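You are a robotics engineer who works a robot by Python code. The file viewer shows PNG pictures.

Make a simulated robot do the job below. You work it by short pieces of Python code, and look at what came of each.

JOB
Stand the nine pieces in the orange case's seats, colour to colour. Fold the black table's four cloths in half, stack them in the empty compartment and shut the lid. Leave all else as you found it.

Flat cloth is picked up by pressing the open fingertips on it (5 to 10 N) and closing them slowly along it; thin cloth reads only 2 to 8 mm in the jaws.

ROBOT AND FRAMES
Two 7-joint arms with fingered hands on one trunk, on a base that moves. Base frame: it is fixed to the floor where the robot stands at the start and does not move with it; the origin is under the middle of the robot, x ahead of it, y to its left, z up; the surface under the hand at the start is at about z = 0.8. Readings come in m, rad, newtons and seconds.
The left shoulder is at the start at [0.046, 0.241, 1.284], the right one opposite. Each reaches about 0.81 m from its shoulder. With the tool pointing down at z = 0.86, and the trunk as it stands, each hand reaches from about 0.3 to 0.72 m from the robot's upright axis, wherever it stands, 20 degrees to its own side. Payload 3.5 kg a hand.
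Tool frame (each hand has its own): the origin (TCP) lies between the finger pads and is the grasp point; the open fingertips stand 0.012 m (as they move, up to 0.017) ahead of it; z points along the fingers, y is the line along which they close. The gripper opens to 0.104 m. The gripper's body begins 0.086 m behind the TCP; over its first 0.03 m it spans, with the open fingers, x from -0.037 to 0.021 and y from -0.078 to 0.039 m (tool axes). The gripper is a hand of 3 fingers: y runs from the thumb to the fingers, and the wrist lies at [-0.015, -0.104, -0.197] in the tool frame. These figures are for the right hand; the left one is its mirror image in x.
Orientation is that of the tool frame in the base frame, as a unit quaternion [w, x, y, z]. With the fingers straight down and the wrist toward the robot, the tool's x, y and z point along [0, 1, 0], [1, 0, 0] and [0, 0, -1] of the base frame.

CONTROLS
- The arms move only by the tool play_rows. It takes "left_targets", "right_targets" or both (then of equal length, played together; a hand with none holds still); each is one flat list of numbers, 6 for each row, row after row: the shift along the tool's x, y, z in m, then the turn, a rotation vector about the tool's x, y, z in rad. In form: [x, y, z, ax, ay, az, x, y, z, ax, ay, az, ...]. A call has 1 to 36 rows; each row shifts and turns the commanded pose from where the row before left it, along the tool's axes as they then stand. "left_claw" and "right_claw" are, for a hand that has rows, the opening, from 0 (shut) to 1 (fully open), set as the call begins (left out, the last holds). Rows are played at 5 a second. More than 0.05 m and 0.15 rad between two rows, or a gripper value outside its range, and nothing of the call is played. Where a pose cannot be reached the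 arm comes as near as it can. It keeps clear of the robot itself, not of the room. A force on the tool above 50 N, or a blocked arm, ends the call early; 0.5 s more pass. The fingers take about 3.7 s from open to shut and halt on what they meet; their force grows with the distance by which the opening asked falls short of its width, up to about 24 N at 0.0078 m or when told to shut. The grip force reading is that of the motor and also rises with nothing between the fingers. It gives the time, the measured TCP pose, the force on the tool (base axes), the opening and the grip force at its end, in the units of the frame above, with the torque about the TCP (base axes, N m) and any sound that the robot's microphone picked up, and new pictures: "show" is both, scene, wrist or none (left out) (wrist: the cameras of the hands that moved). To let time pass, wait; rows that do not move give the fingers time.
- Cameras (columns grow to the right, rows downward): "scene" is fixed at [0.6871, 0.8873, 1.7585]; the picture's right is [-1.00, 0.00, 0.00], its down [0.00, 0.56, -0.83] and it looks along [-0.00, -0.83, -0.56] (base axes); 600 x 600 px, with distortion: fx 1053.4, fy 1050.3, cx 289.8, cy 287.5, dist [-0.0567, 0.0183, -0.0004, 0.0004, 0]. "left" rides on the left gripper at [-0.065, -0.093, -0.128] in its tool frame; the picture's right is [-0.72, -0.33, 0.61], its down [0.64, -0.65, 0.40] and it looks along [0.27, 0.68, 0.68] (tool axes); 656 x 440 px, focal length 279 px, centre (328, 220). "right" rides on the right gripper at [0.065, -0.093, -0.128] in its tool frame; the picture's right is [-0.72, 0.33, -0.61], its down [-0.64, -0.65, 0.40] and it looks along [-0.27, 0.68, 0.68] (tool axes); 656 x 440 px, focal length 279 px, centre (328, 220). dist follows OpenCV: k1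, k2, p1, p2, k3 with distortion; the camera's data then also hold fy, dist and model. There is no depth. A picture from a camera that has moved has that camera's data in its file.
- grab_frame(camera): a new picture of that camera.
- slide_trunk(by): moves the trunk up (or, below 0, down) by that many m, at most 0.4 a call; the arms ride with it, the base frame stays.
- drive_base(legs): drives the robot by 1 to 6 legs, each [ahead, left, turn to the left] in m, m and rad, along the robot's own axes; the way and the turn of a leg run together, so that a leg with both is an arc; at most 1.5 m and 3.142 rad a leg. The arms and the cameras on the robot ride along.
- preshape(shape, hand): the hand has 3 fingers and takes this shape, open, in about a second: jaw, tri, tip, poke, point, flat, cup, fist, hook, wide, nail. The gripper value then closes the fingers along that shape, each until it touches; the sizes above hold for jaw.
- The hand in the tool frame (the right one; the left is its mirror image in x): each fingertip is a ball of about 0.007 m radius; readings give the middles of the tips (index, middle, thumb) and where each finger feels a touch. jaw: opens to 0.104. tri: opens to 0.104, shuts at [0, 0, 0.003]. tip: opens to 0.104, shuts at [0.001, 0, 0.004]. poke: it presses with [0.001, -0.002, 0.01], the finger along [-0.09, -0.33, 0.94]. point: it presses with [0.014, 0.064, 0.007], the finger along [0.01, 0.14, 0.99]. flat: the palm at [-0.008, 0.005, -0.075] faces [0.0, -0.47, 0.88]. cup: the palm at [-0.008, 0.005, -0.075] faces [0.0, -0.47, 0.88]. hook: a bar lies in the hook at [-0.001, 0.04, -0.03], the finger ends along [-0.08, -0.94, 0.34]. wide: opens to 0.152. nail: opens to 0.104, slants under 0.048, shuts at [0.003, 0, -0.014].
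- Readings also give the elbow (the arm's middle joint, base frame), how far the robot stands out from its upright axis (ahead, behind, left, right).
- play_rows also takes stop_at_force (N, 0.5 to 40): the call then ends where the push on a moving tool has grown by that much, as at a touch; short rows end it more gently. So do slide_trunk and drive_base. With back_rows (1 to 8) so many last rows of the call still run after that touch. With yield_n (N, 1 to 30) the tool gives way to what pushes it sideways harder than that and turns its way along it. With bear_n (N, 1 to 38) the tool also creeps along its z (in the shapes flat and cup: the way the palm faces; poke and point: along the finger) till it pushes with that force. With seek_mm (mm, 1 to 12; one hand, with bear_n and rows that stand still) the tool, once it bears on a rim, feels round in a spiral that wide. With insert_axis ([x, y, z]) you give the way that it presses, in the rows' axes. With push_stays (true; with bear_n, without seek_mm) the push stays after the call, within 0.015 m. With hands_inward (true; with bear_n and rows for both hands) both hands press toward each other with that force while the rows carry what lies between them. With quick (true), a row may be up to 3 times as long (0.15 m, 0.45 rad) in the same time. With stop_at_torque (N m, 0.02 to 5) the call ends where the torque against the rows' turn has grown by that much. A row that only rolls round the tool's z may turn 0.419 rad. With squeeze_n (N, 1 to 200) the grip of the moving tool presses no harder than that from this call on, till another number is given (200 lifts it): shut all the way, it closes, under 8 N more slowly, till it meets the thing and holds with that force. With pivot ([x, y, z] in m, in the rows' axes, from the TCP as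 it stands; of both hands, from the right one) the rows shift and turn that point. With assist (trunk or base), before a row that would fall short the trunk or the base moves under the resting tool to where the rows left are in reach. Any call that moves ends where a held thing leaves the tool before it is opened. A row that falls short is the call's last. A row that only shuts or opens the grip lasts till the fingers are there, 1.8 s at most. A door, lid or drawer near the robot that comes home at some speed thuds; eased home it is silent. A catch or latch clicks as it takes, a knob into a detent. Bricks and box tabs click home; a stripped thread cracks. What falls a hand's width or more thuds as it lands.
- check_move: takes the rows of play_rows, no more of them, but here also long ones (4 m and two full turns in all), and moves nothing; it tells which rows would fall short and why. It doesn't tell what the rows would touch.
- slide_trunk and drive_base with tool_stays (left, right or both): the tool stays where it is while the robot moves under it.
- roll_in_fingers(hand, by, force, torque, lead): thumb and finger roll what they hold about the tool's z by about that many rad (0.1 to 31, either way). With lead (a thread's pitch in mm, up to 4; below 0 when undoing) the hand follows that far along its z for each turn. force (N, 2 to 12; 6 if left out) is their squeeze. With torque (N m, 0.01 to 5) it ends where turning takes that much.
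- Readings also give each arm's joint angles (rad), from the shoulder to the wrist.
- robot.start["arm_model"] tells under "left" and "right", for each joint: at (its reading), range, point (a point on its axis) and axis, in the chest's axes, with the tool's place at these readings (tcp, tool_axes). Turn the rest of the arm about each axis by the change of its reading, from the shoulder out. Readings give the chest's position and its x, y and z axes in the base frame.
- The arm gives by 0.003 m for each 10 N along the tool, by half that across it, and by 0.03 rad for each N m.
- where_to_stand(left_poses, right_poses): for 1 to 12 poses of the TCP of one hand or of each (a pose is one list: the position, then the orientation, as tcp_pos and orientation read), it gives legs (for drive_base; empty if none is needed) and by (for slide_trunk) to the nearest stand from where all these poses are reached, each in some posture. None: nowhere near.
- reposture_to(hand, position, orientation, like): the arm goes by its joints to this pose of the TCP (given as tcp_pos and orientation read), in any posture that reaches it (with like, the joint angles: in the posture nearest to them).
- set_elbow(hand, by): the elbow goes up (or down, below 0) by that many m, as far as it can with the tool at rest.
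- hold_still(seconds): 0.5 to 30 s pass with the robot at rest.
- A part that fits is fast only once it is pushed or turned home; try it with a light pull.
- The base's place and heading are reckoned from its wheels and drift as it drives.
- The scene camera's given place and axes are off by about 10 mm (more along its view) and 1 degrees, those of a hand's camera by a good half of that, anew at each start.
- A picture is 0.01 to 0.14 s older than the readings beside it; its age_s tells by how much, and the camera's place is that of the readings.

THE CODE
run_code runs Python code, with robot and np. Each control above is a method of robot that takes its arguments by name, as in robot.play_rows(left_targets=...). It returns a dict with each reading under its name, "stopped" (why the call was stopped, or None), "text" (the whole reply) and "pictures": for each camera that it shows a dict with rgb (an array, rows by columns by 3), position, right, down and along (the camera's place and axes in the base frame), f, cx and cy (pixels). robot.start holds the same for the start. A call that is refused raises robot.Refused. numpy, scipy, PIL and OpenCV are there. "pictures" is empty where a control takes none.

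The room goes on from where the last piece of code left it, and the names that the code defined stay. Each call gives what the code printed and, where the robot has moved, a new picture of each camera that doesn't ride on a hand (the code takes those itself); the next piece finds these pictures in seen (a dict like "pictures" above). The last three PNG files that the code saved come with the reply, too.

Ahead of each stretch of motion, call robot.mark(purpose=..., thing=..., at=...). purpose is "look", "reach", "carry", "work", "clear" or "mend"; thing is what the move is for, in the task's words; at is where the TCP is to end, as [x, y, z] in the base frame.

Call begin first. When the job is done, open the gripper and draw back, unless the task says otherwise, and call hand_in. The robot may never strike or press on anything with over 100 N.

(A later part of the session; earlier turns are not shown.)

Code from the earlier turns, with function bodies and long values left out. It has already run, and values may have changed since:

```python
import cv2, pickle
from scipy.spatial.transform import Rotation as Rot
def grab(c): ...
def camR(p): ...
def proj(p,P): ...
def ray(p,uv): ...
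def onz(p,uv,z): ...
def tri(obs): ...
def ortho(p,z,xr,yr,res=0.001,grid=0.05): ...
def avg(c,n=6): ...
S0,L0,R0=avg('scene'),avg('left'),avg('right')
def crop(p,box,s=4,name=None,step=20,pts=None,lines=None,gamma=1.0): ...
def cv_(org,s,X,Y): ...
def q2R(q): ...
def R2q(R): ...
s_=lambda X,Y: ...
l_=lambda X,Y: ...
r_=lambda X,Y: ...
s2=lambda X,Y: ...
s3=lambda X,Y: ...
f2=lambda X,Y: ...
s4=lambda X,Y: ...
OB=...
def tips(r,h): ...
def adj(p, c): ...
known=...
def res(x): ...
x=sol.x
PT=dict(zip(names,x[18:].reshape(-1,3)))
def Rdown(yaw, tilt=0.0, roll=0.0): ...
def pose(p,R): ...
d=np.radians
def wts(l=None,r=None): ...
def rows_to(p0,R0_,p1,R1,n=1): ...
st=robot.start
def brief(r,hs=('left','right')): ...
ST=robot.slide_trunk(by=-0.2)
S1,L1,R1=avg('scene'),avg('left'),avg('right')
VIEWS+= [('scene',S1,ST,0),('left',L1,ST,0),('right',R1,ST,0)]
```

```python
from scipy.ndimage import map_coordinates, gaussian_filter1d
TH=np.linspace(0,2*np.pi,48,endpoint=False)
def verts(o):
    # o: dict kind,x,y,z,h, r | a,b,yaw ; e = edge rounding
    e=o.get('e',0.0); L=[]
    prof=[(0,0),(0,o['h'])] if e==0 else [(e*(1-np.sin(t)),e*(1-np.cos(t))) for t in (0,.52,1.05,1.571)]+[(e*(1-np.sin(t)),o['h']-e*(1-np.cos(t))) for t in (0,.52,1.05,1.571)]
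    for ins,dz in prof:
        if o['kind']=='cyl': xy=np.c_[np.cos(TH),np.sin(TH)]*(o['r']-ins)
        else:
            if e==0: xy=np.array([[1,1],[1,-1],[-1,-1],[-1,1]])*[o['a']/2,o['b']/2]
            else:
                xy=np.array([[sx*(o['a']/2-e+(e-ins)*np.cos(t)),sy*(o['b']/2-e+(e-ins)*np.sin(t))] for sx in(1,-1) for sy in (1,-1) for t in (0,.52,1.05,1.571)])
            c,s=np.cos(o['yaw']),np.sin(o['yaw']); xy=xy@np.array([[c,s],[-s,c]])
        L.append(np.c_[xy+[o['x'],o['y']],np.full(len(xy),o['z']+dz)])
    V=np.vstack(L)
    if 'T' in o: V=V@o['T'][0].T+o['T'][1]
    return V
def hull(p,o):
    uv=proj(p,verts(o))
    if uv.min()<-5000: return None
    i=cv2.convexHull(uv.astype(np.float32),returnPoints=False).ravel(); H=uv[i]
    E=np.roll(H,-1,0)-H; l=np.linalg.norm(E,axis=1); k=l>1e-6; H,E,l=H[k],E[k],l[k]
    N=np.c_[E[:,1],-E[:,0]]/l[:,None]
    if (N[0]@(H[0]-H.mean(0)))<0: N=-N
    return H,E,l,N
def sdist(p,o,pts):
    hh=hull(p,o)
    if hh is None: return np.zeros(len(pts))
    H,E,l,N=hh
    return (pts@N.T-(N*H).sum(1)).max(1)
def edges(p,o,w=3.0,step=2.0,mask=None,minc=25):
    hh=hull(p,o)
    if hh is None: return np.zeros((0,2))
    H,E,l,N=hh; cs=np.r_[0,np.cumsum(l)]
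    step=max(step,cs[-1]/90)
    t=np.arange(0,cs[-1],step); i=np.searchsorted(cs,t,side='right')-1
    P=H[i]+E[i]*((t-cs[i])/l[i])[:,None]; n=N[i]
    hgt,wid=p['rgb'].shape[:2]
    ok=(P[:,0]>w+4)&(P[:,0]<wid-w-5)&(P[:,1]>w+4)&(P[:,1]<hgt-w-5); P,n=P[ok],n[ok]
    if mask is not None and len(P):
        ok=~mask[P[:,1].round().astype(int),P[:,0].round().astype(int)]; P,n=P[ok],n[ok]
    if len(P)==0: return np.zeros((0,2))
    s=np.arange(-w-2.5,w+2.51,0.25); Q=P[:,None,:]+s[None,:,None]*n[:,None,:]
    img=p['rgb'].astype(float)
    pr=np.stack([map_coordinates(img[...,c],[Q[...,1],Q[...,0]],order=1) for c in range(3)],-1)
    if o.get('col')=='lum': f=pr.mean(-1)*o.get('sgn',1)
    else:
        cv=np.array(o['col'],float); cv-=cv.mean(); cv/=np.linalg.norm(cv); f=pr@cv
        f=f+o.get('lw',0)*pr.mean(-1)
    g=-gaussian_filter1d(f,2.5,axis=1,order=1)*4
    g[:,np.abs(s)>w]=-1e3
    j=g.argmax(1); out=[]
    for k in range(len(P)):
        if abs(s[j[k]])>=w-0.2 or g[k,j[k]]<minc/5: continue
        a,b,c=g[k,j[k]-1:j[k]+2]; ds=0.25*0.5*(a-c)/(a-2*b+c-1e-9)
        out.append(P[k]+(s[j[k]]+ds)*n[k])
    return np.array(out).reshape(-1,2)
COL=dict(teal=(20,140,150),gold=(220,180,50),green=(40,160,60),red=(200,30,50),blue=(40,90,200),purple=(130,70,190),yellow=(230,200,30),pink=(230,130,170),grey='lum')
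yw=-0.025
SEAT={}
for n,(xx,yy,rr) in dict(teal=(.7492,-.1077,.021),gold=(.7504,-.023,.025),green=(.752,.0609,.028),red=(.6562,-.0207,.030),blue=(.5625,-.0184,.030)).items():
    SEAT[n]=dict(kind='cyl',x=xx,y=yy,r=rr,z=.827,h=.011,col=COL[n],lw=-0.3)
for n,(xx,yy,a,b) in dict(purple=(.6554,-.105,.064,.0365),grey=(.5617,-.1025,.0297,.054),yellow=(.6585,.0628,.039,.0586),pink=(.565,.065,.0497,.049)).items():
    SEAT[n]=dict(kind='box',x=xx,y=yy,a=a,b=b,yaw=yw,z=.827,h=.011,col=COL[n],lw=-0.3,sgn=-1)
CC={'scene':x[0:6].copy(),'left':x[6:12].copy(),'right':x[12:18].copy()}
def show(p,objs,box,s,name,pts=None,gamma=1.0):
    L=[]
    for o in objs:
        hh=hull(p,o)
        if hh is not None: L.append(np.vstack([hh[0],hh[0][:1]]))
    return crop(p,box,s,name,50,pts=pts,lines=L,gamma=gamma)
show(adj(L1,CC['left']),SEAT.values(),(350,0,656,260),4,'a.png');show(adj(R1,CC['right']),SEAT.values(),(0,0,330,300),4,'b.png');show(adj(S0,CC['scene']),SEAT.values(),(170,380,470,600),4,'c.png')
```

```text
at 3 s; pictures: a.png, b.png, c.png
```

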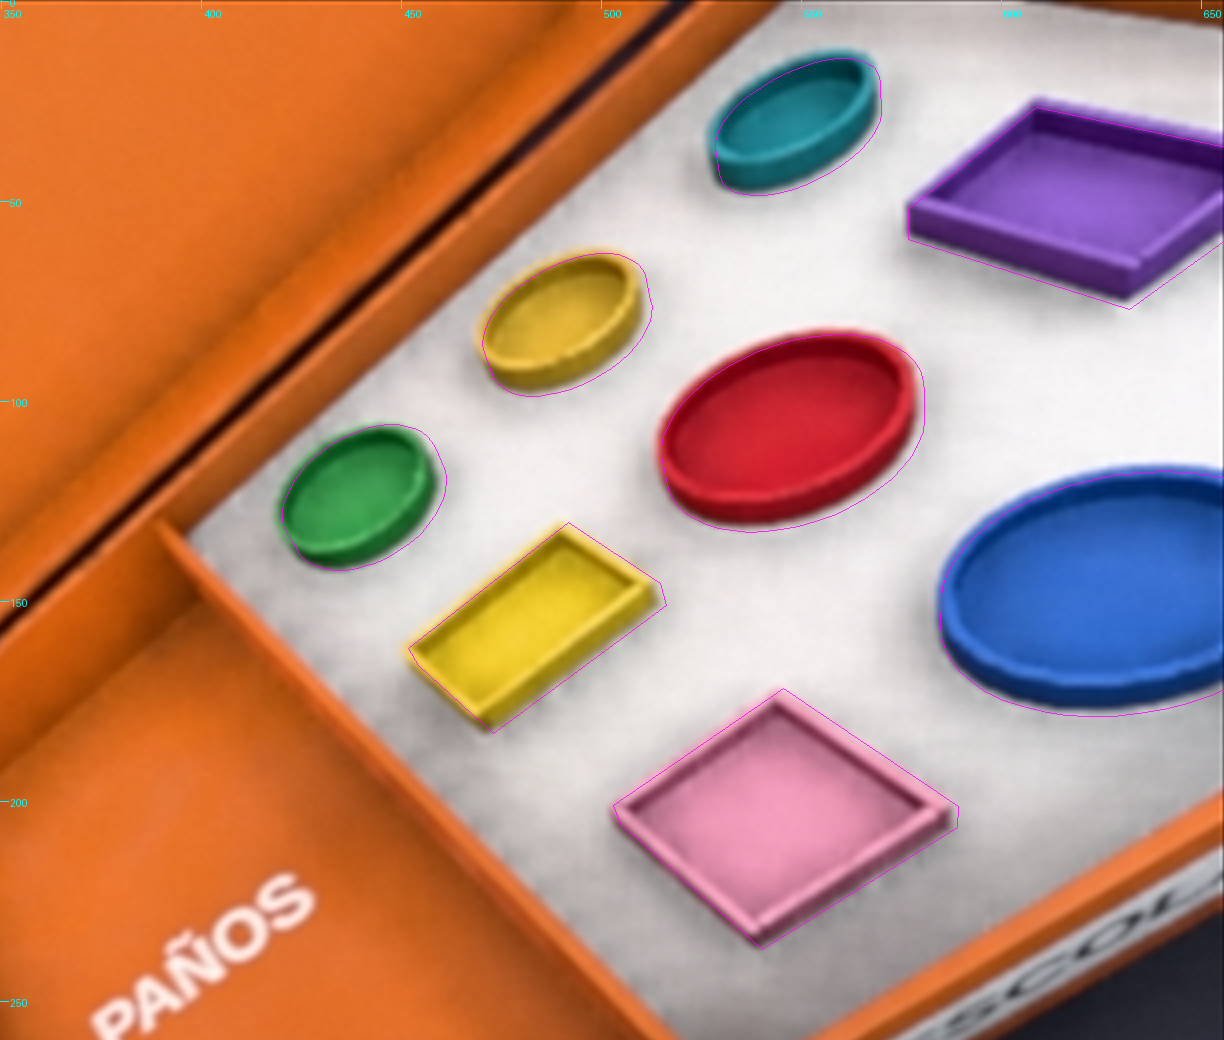

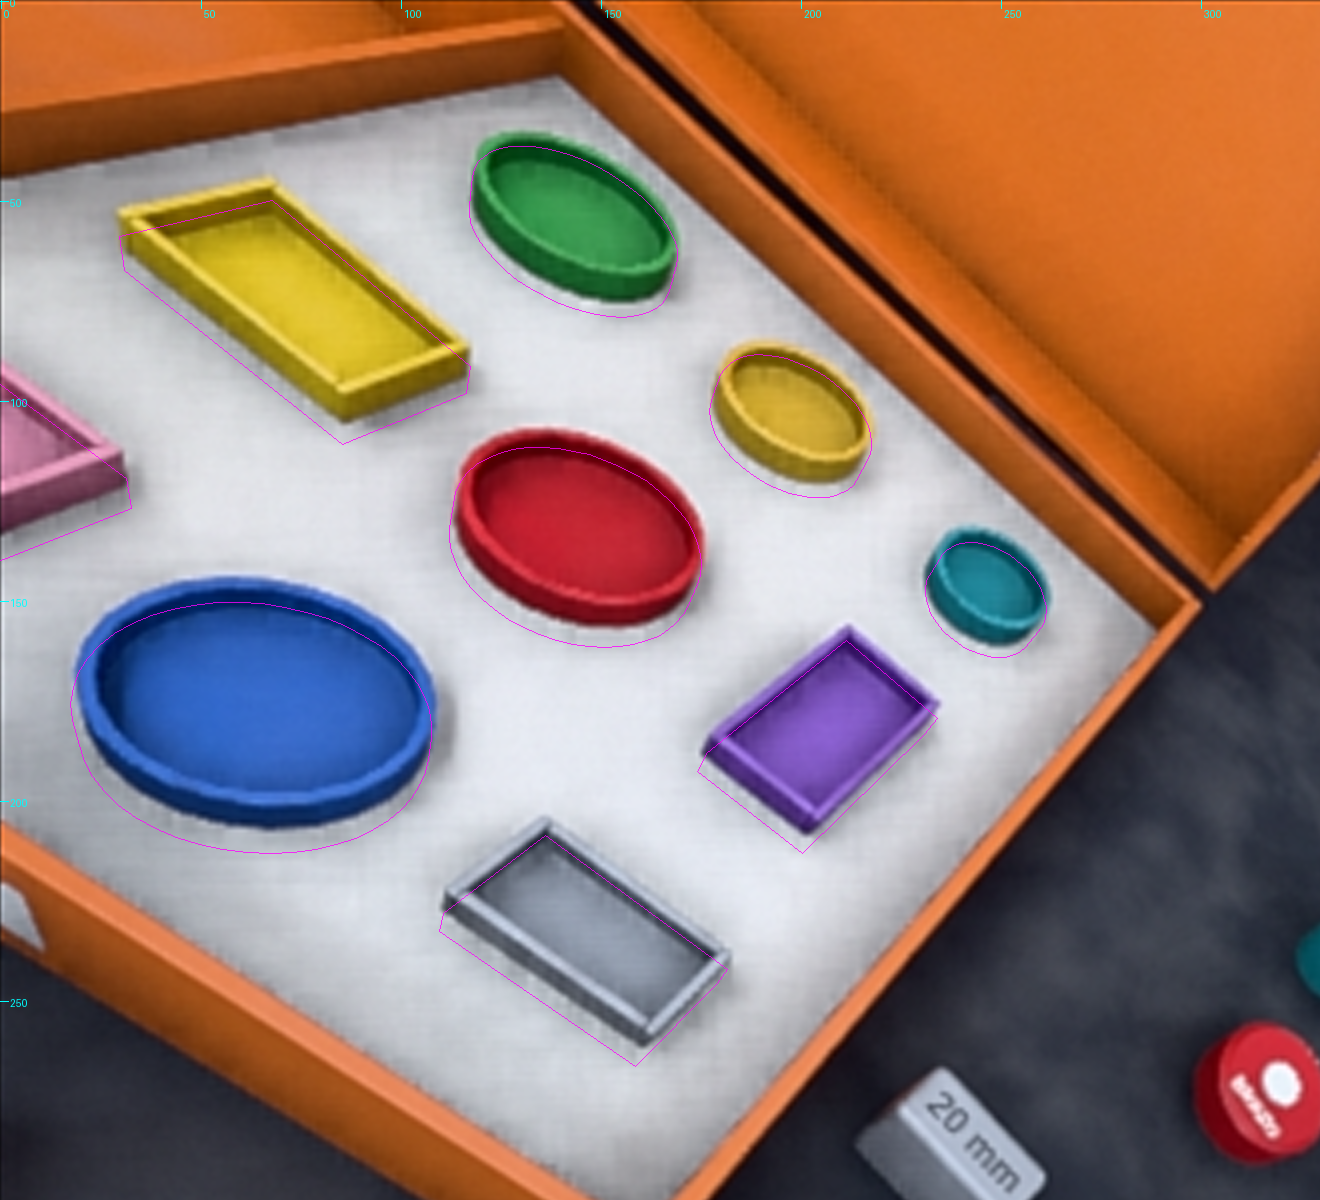

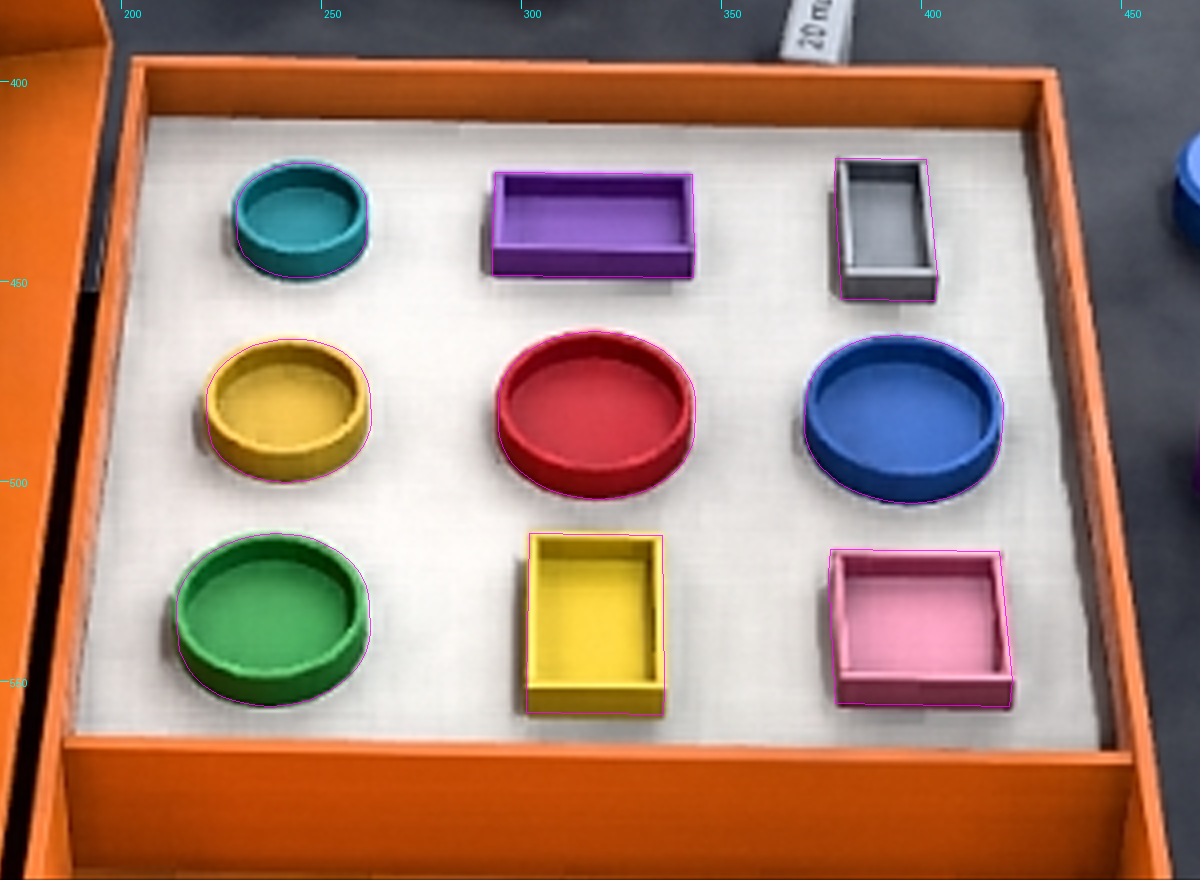

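```python
import time
from scipy.sparse import lil_matrix
PAR={}   # name->value
PRI={}   # name->(mean,sigma)
def setp(n,v,sig=None,mean=None):
    PAR[n]=float(v)
    if sig: PRI[n]=(float(v if mean is None else mean),sig)
sg={'scene':[.015]*3+[.008,.008,.015],'left':[.009]*3+[.004]*3,'right':[.009]*3+[.004]*3}
for c in CC:
    for i in range(6): setp(f'{c}.{i}',CC[c][i],sg[c][i],0)
    setp(f'{c}.bias',0,0.3)
OBJ={}
def addobj(name,o,shared={},sig={}):
    m={}
    for k in ('x','y','z','h','r','a','b','yaw'):
        if k in o:
            pn=shared.get(k,f'{name}.{k}')
            if pn not in PAR or k not in shared: setp(pn,o[k],sig.get(k,0.3 if k=='yaw' else 0.03))
            m[k]=pn
    OBJ[name]=(dict(o),m)
def getobj(name,P=None):
    P=P or PAR; o,m=OBJ[name]; o=dict(o)
    for k,pn in m.items(): o[k]=P[pn]
    return o
for n,o in SEAT.items(): addobj('s_'+n,o,dict(z='foam',h='seath',yaw='caseyaw'))
VW={}
def addview(name,cam,p,objs,stand=0,mask=None,pts=None):
    VW[name]=dict(cam=cam,p=p,objs=list(objs),stand=stand,mask=mask,E={},pts=pts or {})
    if cam!='scene':
        for i in range(6): setp(f'v{name}.{i}',0,0.0012 if i<3 else 0.0005)
        if stand and f'st{stand}.0' not in PAR:
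            for i in range(3): setp(f'st{stand}.{i}',0,0.015)
def standT(stand,P=None):
    P=P or PAR
    if not stand: return np.eye(3),np.zeros(3)
    R=Rot.from_euler('z',P[f'st{stand}.2']).as_matrix(); return R,np.array([P[f'st{stand}.0'],P[f'st{stand}.1'],0])
def cal(cam,p,P=None,stand=0,extra=None):
    P=P or PAR
    c=np.array([P[f'{cam}.{i}'] for i in range(6)])
    if extra is not None: c=c+extra
    q=adj(p,c)
    if stand and cam!='scene':
        R,t=standT(stand,P); q['position']=R@q['position']+t
        for k in('right','down','along'): q[k]=R@q[k]
    return q
def vcam(name,P=None):
    P=P or PAR; v=VW[name]
    ex=None if v['cam']=='scene' else np.array([P[f'v{name}.{i}'] for i in range(6)])
    return cal(v['cam'],v['p'],P,v['stand'],ex)
def vpars(name):
    v=VW[name]; L=[f"{v['cam']}.{i}" for i in range(6)]+[v['cam']+'.bias']
    if v['cam']!='scene':
        L+=[f'v{name}.{i}' for i in range(6)]
        if v['stand']: L+=[f"st{v['stand']}.{i}" for i in range(3)]
    return L
def detect(w,views=None,objs=None):
    for n in (views or VW):
        v=VW[n]; c=vcam(n)
        for o in v['objs']:
            if objs is None or o in objs: v['E'][o]=edges(c,getobj(o),w,mask=v['mask'])
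def addpt(n,X,zshared=None):
    for i in range(3): setp(f'p_{n}.{i}',X[i],0.05)
def getpt(n,P=None): P=P or PAR; return np.array([P[f'p_{n}.{i}'] for i in range(3)])
def blocks(views=None):
    B=[]
    for n in (views or VW):
        v=VW[n]
        for o,E in v['E'].items():
            if len(E)>5 and o in v['objs']: B.append((n,o,vpars(n)+list(OBJ[o][1].values())))
        for k in v['pts']: B.append((n,('pt',k),vpars(n)+[f'p_{k}.{i}' for i in range(3)]))
    return B
def bres(n,o,P,c=None):
    c=c or vcam(n,P); v=VW[n]
    if isinstance(o,tuple): return (proj(c,getpt(o[1],P))[0]-v['pts'][o[1]])/0.5
    E=v['E'][o]; return (sdist(c,getobj(o,P),E)-P[v['cam']+'.bias'])/0.35/np.sqrt(max(1,len(E)/20))
EXTRA=[]  # (func(P)->array, [params])
def solve(iters=4,views=None,free=None,verbose=True):
    B=blocks(views)
    allp=sorted(set(p for b in B for p in b[2])|set(p for e in EXTRA for p in e[1]))
    if free is not None: allp=[p for p in allp if free(p)]
    ix={p:i for i,p in enumerate(allp)}; N=len(allp)
    for it in range(iters):
        H=np.zeros((N,N)); g=np.zeros(N); cost=0; cache={}
        def camfor(n,pn):
            if (n,pn) not in cache:
                P=PAR if pn is None else {**PAR,pn:PAR[pn]+1e-5}
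                cache[(n,pn)]=vcam(n,P)
            return cache[(n,pn)]
        items=[(n,o,ps) for n,o,ps in B]+[(None,f,ps) for f,ps in EXTRA]
        for n,o,ps in items:
            ps=[p for p in dict.fromkeys(ps) if p in ix]
            if not ps: continue
            vp=set(vpars(n)) if n else set()
            F=(lambda P,pn: bres(n,o,P,camfor(n,pn if pn in vp else None))) if n else (lambda P,pn:o(P))
            r=F(PAR,None); J=np.zeros((len(r),len(ps)))
            for j,pn in enumerate(ps):
                old=PAR[pn]; 
                if pn in vp: camfor(n,pn)
                elif n: camfor(n,None)
                PAR[pn]=old+1e-5; J[:,j]=(F(PAR,pn)-r)/1e-5; PAR[pn]=old
            sc=max(1.0,1.5*np.median(np.abs(r))) if n and not isinstance(o,tuple) else 2.5
            w=1/(1+(r/sc)**2); I=[ix[p] for p in ps]
            H[np.ix_(I,I)]+=J.T@(J*w[:,None]); g[I]+=J.T@(r*w); cost+=np.sum(np.log1p((r/sc)**2))
        for p,i in ix.items():
            if p in PRI: m,s=PRI[p]; H[i,i]+=1/s**2; g[i]+=(PAR[p]-m)/s**2
        dx=-np.linalg.solve(H+1e-6*np.eye(N),g)
        for p,i in ix.items(): PAR[p]+=dx[i]
    global SD; SD=dict(zip(allp,np.sqrt(np.diag(np.linalg.inv(H+1e-6*np.eye(N))))))
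    if verbose: print('cost',round(cost,1),'step',np.abs(dx).max().round(5))
def report(objs=None,cams=True):
    if cams:
        for c in ('scene','left','right'): print(c,np.array([PAR[f'{c}.{i}'] for i in range(6)]),'sd',np.array([SD.get(f'{c}.{i}',0) for i in range(6)]),round(PAR[c+'.bias'],2))
    for n in (objs or OBJ):
        o=getobj(n); print(n,{k:round(o[k],4) for k in OBJ[n][1]},'sd',[round(SD.get(OBJ[n][1][k],0),4) for k in 'xyz'],{v:(len(VW[v]['E'][n]),round(float(np.median(np.abs(sdist(vcam(v),o,VW[v]['E'][n])-PAR[VW[v]['cam']+'.bias']))),2)) for v in VW if len(VW[v]['E'].get(n,[]))>5 and n in VW[v]['objs']})
seats=['s_'+n for n in SEAT]
addview('S0','scene',S0,seats); addview('L0','left',L0,[s for s in seats if s!='s_grey']); addview('R0','right',R0,seats)
addview('L1','left',L1,[s for s in seats if s!='s_grey']); addview('R1','right',R1,seats)
for n in ['case+-','case--','bluedot','reddot','lidbot-','lidtop+','lidtop-']:
    addpt(n,PT[n])
    for k,v in OB[n].items(): VW[k+'0']['pts'][n]=v
VW['R1']['pts'].update({'case+-':cv_((0,0),4,1201,605),'case--':f2(326,633),'bluedot':f2(164.5,796),'reddot':f2(640,541),'lidbot-':cv_((0,0),4,1213,591)})
VW['L1']['pts'].update({'lidtop+':f2(264,126)})
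t0=time.time()
for w in (8,4,2.5):
    detect(w); solve(3)
print(time.time()-t0); report()
for n in ['case+-','case--','bluedot','reddot','lidbot-','lidtop+','lidtop-']: print(n,getpt(n),{v:(bres(v,('pt',n),PAR)*.5).round(1) for v in VW if n in VW[v]['pts']})
for P,v in known: print(proj(vcam('S0'),P)[0]-v)
```

```text
cost 525.5 step 0.04156
cost 491.6 step 0.0004
cost 415.3 step 0.0068
1.0791230201721191
scene [-0.0089  0.0006 -0.0075 -0.0065  0.0062  0.001 ] sd [0.0011 0.0039 0.0028 0.0046 0.0024 0.0042] -0.11
left [-0.0111 -0.01   -0.0044 -0.002   0.0027 -0.0023] sd [0.0031 0.0026 0.0033 0.0026 0.0024 0.0025] -0.69
right [-0.0033  0.0034  0.007   0.0009  0.0008  0.003 ] sd [0.0032 0.0024 0.0032 0.0025 0.0026 0.0027] -0.45
s_teal {'x': np.float64(0.7461), 'y': np.float64(-0.1), 'z': np.float64(0.8366), 'h': np.float64(0.0121), 'r': np.float64(0.0215)} sd [np.float64(0.0028), np.float64(0.0025), np.float64(0.0029)] {'S0': (53, 0.13), 'L0': (46, 0.09), 'R0': (38, 0.14), 'L1': (64, 0.1), 'R1': (48, 0.07)}
s_gold {'x': np.float64(0.7474), 'y': np.float64(-0.0168), 'z': np.float64(0.8366), 'h': np.float64(0.0121), 'r': np.float64(0.0246)} sd [np.float64(0.0027), np.float64(0.0025), np.float64(0.0029)] {'S0': (63, 0.1), 'L0': (47, 0.1), 'R0': (46, 0.13), 'L1': (62, 0.09), 'R1': (60, 0.1)}
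s_green {'x': np.float64(0.7487), 'y': np.float64(0.0665), 'z': np.float64(0.8366), 'h': np.float64(0.0121), 'r': np.float64(0.0276)} sd [np.float64(0.0026), np.float64(0.0025), np.float64(0.0029)] {'S0': (75, 0.12), 'L0': (48, 0.09), 'R0': (56, 0.12), 'L1': (61, 0.07), 'R1': (76, 0.1)}
s_red {'x': np.float64(0.6552), 'y': np.float64(-0.0154), 'z': np.float64(0.8366), 'h': np.float64(0.0121), 'r': np.float64(0.0296)} sd [np.float64(0.0026), np.float64(0.0023), np.float64(0.0029)] {'S0': (74, 0.14), 'L0': (66, 0.11), 'R0': (65, 0.1), 'L1': (90, 0.09), 'R1': (90, 0.07)}
s_blue {'x': np.float64(0.5628), 'y': np.float64(-0.014), 'z': np.float64(0.8366), 'h': np.float64(0.0121), 'r': np.float64(0.0297)} sd [np.float64(0.0026), np.float64(0.0022), np.float64(0.0029)] {'S0': (75, 0.17), 'L0': (82, 0.11), 'R0': (81, 0.1), 'L1': (57, 0.08), 'R1': (90, 0.09)}
s_purple {'x': np.float64(0.6539), 'y': np.float64(-0.0987), 'z': np.float64(0.8366), 'h': np.float64(0.0121), 'a': np.float64(0.0633), 'b': np.float64(0.0374), 'yaw': np.float64(-0.0147)} sd [np.float64(0.0027), np.float64(0.0023), np.float64(0.0029)] {'S0': (75, 0.22), 'L0': (80, 0.12), 'R0': (64, 0.18), 'L1': (66, 0.09), 'R1': (83, 0.19)}
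s_grey {'x': np.float64(0.5602), 'y': np.float64(-0.0967), 'z': np.float64(0.8366), 'h': np.float64(0.0121), 'a': np.float64(0.0267), 'b': np.float64(0.0507), 'yaw': np.float64(-0.0147)} sd [np.float64(0.0027), np.float64(0.0022), np.float64(0.0029)] {'S0': (46, 0.81), 'R0': (61, 0.25), 'R1': (88, 0.16)}
s_yellow {'x': np.float64(0.6564), 'y': np.float64(0.068), 'z': np.float64(0.8366), 'h': np.float64(0.0121), 'a': np.float64(0.0389), 'b': np.float64(0.0591), 'yaw': np.float64(-0.0147)} sd [np.float64(0.0026), np.float64(0.0023), np.float64(0.0029)] {'S0': (81, 0.33), 'L0': (64, 0.12), 'R0': (77, 0.14), 'L1': (87, 0.11), 'R1': (90, 0.09)}
s_pink {'x': np.float64(0.564), 'y': np.float64(0.0695), 'z': np.float64(0.8366), 'h': np.float64(0.0121), 'a': np.float64(0.0495), 'b': np.float64(0.0497), 'yaw': np.float64(-0.0147)} sd [np.float64(0.0025), np.float64(0.0022), np.float64(0.0029)] {'S0': (81, 0.46), 'L0': (78, 0.4), 'R0': (44, 0.25), 'L1': (90, 0.13), 'R1': (18, 0.18)}
case+- [ 0.8031 -0.1621  0.8581] {'S0': array([-0.1, -0.4]), 'L0': array([-0.2,  0.3]), 'R0': array([-0.2,  0.2]), 'R1': array([-0. ,  0.1])}
case-- [ 0.5021 -0.1578  0.8584] {'S0': array([-0.4, -0.2]), 'R0': array([0.6, 0.1]), 'R1': array([-0.7,  0. ])}
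bluedot [ 0.434  -0.1515  0.8227] {'S0': array([-0.4, -0.1]), 'R0': array([-0.2,  0.1]), 'R1': array([0., 0.])}
reddot [ 0.6694 -0.2954  0.8238] {'S0': array([-0. , -0.1]), 'R0': array([0. , 0.1]), 'R1': array([-0.1, -0. ])}
lidbot- [ 0.8088 -0.1621  0.8634] {'S0': array([0.3, 0.6]), 'L0': array([-0.1, -0.8]), 'R0': array([ 0. , -0.1]), 'R1': array([ 0.1, -0. ])}
lidtop+ [0.8702 0.3065 1.1566] {'S0': array([-0.1, -0. ]), 'L0': array([0.3, 4.2]), 'L1': array([-0.1, -0.2])}
lidtop- [ 0.8613 -0.1564  1.1623] {'S0': array([-0.1, -0.3]), 'R0': array([-4.8,  0.1])}
[2.0916 0.5619]
[ 2.1568 -4.9513]
[3.3033 0.8697]
[ 4.3703 -2.0427]
at 3 s; pictures: none, as the robot has not moved
```

```python
def report(objs=None,cams=True):
    if cams:
        for c in ('scene','left','right'): print(c,np.array([PAR[f'{c}.{i}'] for i in range(6)]),'sd',np.array([SD.get(f'{c}.{i}',0) for i in range(6)]),round(PAR[c+'.bias'],2))
    for n in (objs or OBJ):
        o=getobj(n); print(n,' '.join(f'{k}={o[k]:.4f}' for k in OBJ[n][1]),'sd',np.array([SD.get(OBJ[n][1].get(k),0) for k in 'xyz']),' '.join(f"{v}:{len(VW[v]['E'][n])}/{np.median(np.abs(sdist(vcam(v),o,VW[v]['E'][n])-PAR[VW[v]['cam']+'.bias'])):.2f}" for v in VW if len(VW[v]['E'].get(n,[]))>5 and n in VW[v]['objs']))
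cS=vcam('S0'); cR=vcam('R0')
print('teal',tri([(cS,OB['tealtop']['S']),(cR,OB['tealtop']['R'])]),'green',tri([(cS,OB['greentop']['S']),(cR,OB['greentop']['R'])]))
print('gold',tri([(cS,s2(458,113)),(cR,r_(1212,971))]))
print('grey',tri([(cS,s2(738,459)),(cR,r_(773,943))]))
print('purple bottom',onz(cS,[s2(1115,925),s2(1247,1024),s2(1303,980)],0.80))
for z in (0.84,0.85,0.855): print('purple top',z,onz(cS,[s2(1128,822),s2(1263,922),s2(1320,878),s2(1186,782)],z))
print('yellow bottom',onz(cS,[f2(849,683),f2(919,681)],0.80))
for z in (0.84,0.85): print('yellow top',z,onz(cS,[f2(853,636),f2(924,634),f2(920,611),f2(850,613)],z))
print('table',onz(cS,[f2(119,578),f2(1025,590),f2(1185,1190)],0.80),onz(cR,[f2(727,461),f2(584,328)],0.8))
crop(S1,(410,295,480,355),12,'a.png',10)
pts=np.vstack([proj(cS,tips(ST,'left')),proj(cS,tips(ST,'right'))])
crop(S1,(340,200,560,560),4,'b.png',20,pts=pts)
```

```text
teal (array([ 0.7511, -0.3046,  0.8491]), [0.14226986232565397, 0.0971810398922154]) green (array([ 0.7906, -0.4042,  0.8468]), [0.08241451142641122, 0.053439857538916044])
gold (array([ 0.6679, -0.3885,  0.8525]), [0.22602098126953624, 0.1739214762726446])
grey (array([ 0.5754, -0.2066,  0.8383]), [0.2318110890217333, 0.2229694490914268])
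purple bottom [[ 0.4678 -0.0282  0.8   ]
 [ 0.4334  0.0127  0.8   ]
 [ 0.4134 -0.0053  0.8   ]]
purple top 0.84 [[ 0.4674 -0.0326  0.84  ]
 [ 0.433   0.0091  0.84  ]
 [ 0.4129 -0.0091  0.84  ]
 [ 0.4471 -0.05    0.84  ]]
purple top 0.85 [[ 0.4699 -0.0225  0.85  ]
 [ 0.4359  0.0187  0.85  ]
 [ 0.4159  0.0008  0.85  ]
 [ 0.4498 -0.0397  0.85  ]]
purple top 0.855 [[ 0.4712 -0.0175  0.855 ]
 [ 0.4373  0.0235  0.855 ]
 [ 0.4175  0.0057  0.855 ]
 [ 0.4512 -0.0346  0.855 ]]
yellow bottom [[ 0.4891 -0.3529  0.8   ]
 [ 0.4365 -0.3558  0.8   ]]
yellow top 0.84 [[ 0.4889 -0.3576  0.84  ]
 [ 0.4362 -0.3606  0.84  ]
 [ 0.4353 -0.3898  0.84  ]
 [ 0.488  -0.3867  0.84  ]]
yellow top 0.85 [[ 0.4911 -0.3439  0.85  ]
 [ 0.439  -0.3469  0.85  ]
 [ 0.4381 -0.3758  0.85  ]
 [ 0.4903 -0.3727  0.85  ]]
table [[ 1.0561 -0.4844  0.8   ]
 [ 0.3366 -0.4754  0.8   ]
 [ 0.3471  0.1172  0.8   ]] [[ 1.0558 -0.486   0.8   ]
 [ 1.0611 -0.1844  0.8   ]]
at 3 s; pictures: a.png, b.png
```

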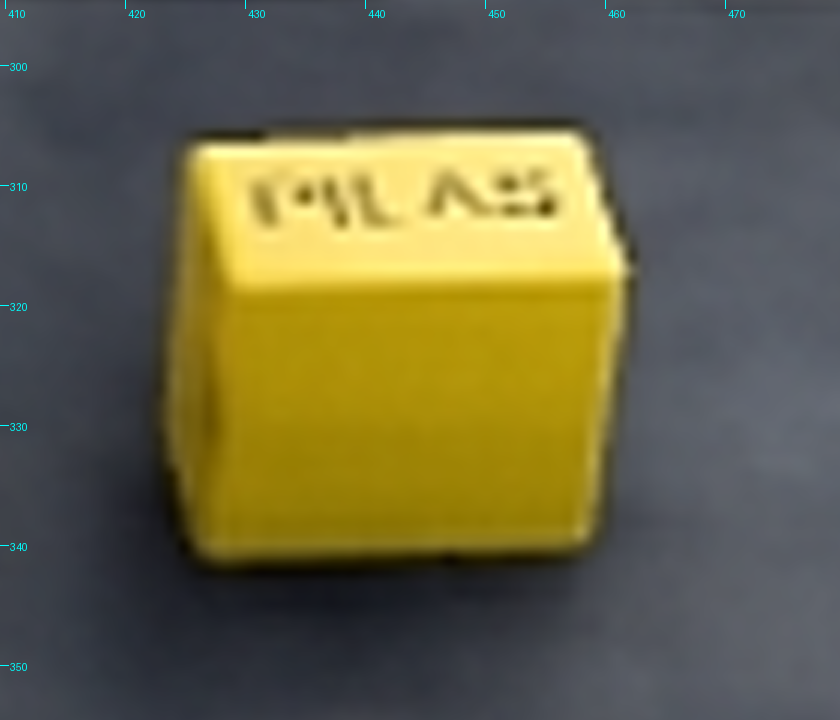

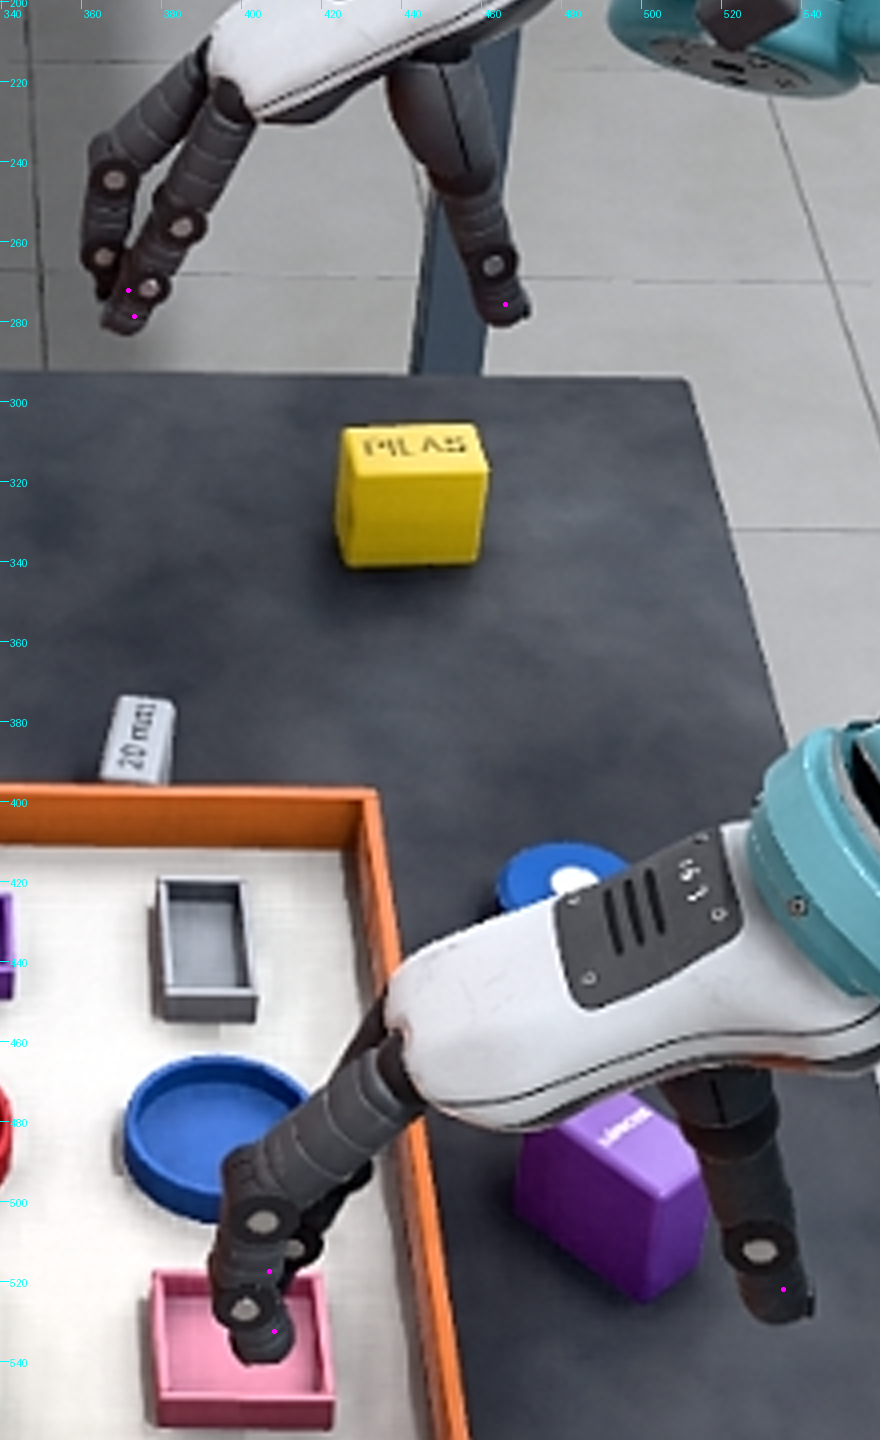

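```python
c5=lambda X,Y:cv_((340,200),4,X,Y)
tl,tr=tips(ST,'left'),tips(ST,'right'); tl0,tr0=tips(robot.start,'left'),tips(robot.start,'right')
known=[(tr[2],c5(501,304)),(tr[0],c5(124,313)),(tl[1],c5(262,1333)),(tl[2],c5(777,1292)),(tr0[2],s4(655,661)),(tr0[0],s4(140,673)),(tl0[1],s2(927,374)),(tl0[2],f2(1135,705))]
def fk(P):
    c=cal('scene',S0,P); return np.concatenate([(proj(c,X)[0]-v)/1.0 for X,v in known])
EXTRA[:]=[(fk,[f'scene.{i}' for i in range(6)])]
PC=dict(teal=dict(kind='cyl',x=.7511,y=-.3046,r=.0165,h=.049,e=.002),green=dict(kind='cyl',x=.7906,y=-.4042,r=.0225,h=.047,e=.002),
 gold=dict(kind='cyl',x=.6679,y=-.3885,r=.0195,h=.036,e=.002),red=dict(kind='cyl',x=.6694,y=-.2954,r=.0245,h=.023,e=.002),blue=dict(kind='cyl',x=.434,y=-.1515,r=.0245,h=.023,e=.002),
 grey=dict(kind='box',x=.5754,y=-.2066,a=.02,b=.044,yaw=-0.2,h=.038,e=.002),purple=dict(kind='box',x=.4415,y=-.015,a=.0535,b=.0275,yaw=d(-50),h=.046,e=.003),
 yellow=dict(kind='box',x=.463,y=-.369,a=.049,b=.029,yaw=0.05,h=.044,e=.003))
for n,o in PC.items():
    o.update(z=0.80,col=COL[n],lw=0.1,sgn=1); addobj('o_'+n,o,dict(z='table'))
VW['S0']['objs']+=['o_'+n for n in ['teal','green','gold','red','blue','purple']]
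addview('S1','scene',S1,['o_yellow'])
VW['R0']['objs']+=['o_'+n for n in ['teal','green','red','blue','grey','yellow']]
VW['R1']['objs']+=['o_'+n for n in ['red','blue','grey','teal']]
mk=np.zeros((600,600),bool); mk[392:,:]=True
addview('S2','scene',S0,['o_grey'],mask=mk)
for w in (4,3,2):
    detect(w); solve(3)
report(); print(fk(PAR))
def showv(v,box,s,name):
    E=[e for o,e in VW[v]['E'].items() if len(e)]
    show(dict(vcam(v)),[getobj(o) for o in VW[v]['objs']],box,s,name)
show(vcam('S0'),[getobj(o) for o in OBJ],(190,270,540,540),4,'a.png'); showv('R0',(0,240,350,440),4,'b.png'); showv('R1',(0,190,380,440),4,'c.png')
```

```text
cost 663.3 step 0.00954
cost 610.4 step 0.00209
cost 532.0 step 0.00074
scene [-0.0078 -0.0011 -0.0045 -0.0012  0.0072  0.0057] sd [0.0008 0.0014 0.0012 0.0015 0.001  0.0021] -0.15
left [-0.0097 -0.0093 -0.0039  0.0002  0.0034 -0.0036] sd [0.0017 0.0017 0.0016 0.0019 0.0008 0.0007] -0.59
right [-0.0032  0.0045  0.0088  0.0005  0.0041  0.0019] sd [0.0015 0.0016 0.0015 0.001  0.0019 0.0011] -0.27
s_teal x=0.7434 y=-0.1019 z=0.8365 h=0.0121 r=0.0213 sd [0.0007 0.0018 0.0016] S0:53/0.22 L0:46/0.09 R0:38/0.22 L1:63/0.10 R1:48/0.10
s_gold x=0.7447 y=-0.0188 z=0.8365 h=0.0121 r=0.0244 sd [0.0006 0.0017 0.0016] S0:63/0.15 L0:47/0.10 R0:46/0.21 L1:62/0.09 R1:60/0.10
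s_green x=0.7461 y=0.0644 z=0.8365 h=0.0121 r=0.0274 sd [0.0006 0.0016 0.0016] S0:75/0.16 L0:48/0.10 R0:56/0.19 L1:61/0.09 R1:75/0.08
s_red x=0.6527 y=-0.0172 z=0.8365 h=0.0121 r=0.0294 sd [0.0006 0.0017 0.0016] S0:74/0.17 L0:66/0.12 R0:65/0.12 L1:91/0.09 R1:90/0.08
s_blue x=0.5604 y=-0.0156 z=0.8365 h=0.0121 r=0.0295 sd [0.0006 0.0017 0.0016] S0:75/0.10 L0:82/0.11 R0:81/0.09 L1:58/0.09 R1:90/0.09
s_purple x=0.6513 y=-0.1004 z=0.8365 h=0.0121 a=0.0629 b=0.0370 yaw=-0.0181 sd [0.0006 0.0018 0.0016] S0:77/0.15 L0:80/0.12 R0:64/0.17 L1:66/0.09 R1:83/0.13
s_grey x=0.5574 y=-0.0982 z=0.8365 h=0.0121 a=0.0259 b=0.0504 yaw=-0.0181 sd [0.0006 0.0018 0.0016] S0:49/0.86 R0:60/0.30 R1:87/0.20
s_yellow x=0.6540 y=0.0661 z=0.8365 h=0.0121 a=0.0385 b=0.0587 yaw=-0.0181 sd [0.0006 0.0016 0.0016] S0:81/0.43 L0:64/0.12 R0:77/0.21 L1:87/0.12 R1:90/0.08
s_pink x=0.5618 y=0.0677 z=0.8365 h=0.0121 a=0.0495 b=0.0494 yaw=-0.0181 sd [0.0005 0.0016 0.0016] S0:71/0.34 L0:78/0.37 R0:30/0.12 L1:91/0.14 R1:18/0.14
o_teal x=0.7485 y=-0.3059 z=0.7995 h=0.0522 r=0.0167 sd [0.0009 0.0021 0.0017] S0:58/0.22 R0:36/0.17 R1:45/0.24
o_green x=0.7880 y=-0.4057 z=0.7995 h=0.0503 r=0.0226 sd [0.001  0.0023 0.0017] S0:64/0.17 R0:40/0.22
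o_gold x=0.6655 y=-0.3942 z=0.7995 h=0.0362 r=0.0194 sd [0.0009 0.0023 0.0017] S0:43/0.09
o_red x=0.6671 y=-0.2981 z=0.7995 h=0.0210 r=0.0253 sd [0.0008 0.0021 0.0017] S0:56/0.21 R0:43/0.24 R1:55/0.08
o_blue x=0.4319 y=-0.1529 z=0.7995 h=0.0198 r=0.0255 sd [0.0007 0.0019 0.0017] S0:60/0.19 R0:79/0.15 R1:75/0.06
o_grey x=0.5729 y=-0.2090 z=0.7995 h=0.0388 a=0.0204 b=0.0457 yaw=-0.2001 sd [0.0007 0.0019 0.0017] R0:47/0.27 R1:68/0.16 S2:26/0.15
o_purple x=0.4405 y=-0.0158 z=0.7995 h=0.0483 a=0.0539 b=0.0284 yaw=-0.8661 sd [0.0007 0.0017 0.0017] S0:86/0.09
o_yellow x=0.4608 y=-0.3692 z=0.7995 h=0.0448 a=0.0504 b=0.0313 yaw=0.0484 sd [0.0009 0.0022 0.0017] R0:29/0.11 S1:68/0.11
[-0.8282 -0.073   0.5187  1.0084  0.3052  0.6009 -0.4428 -0.0228 -0.474  -0.1239  1.0765  0.3276  0.5031 -0.5553 -0.1082 -0.6219]
at 3 s; pictures: a.png, b.png, c.png
```

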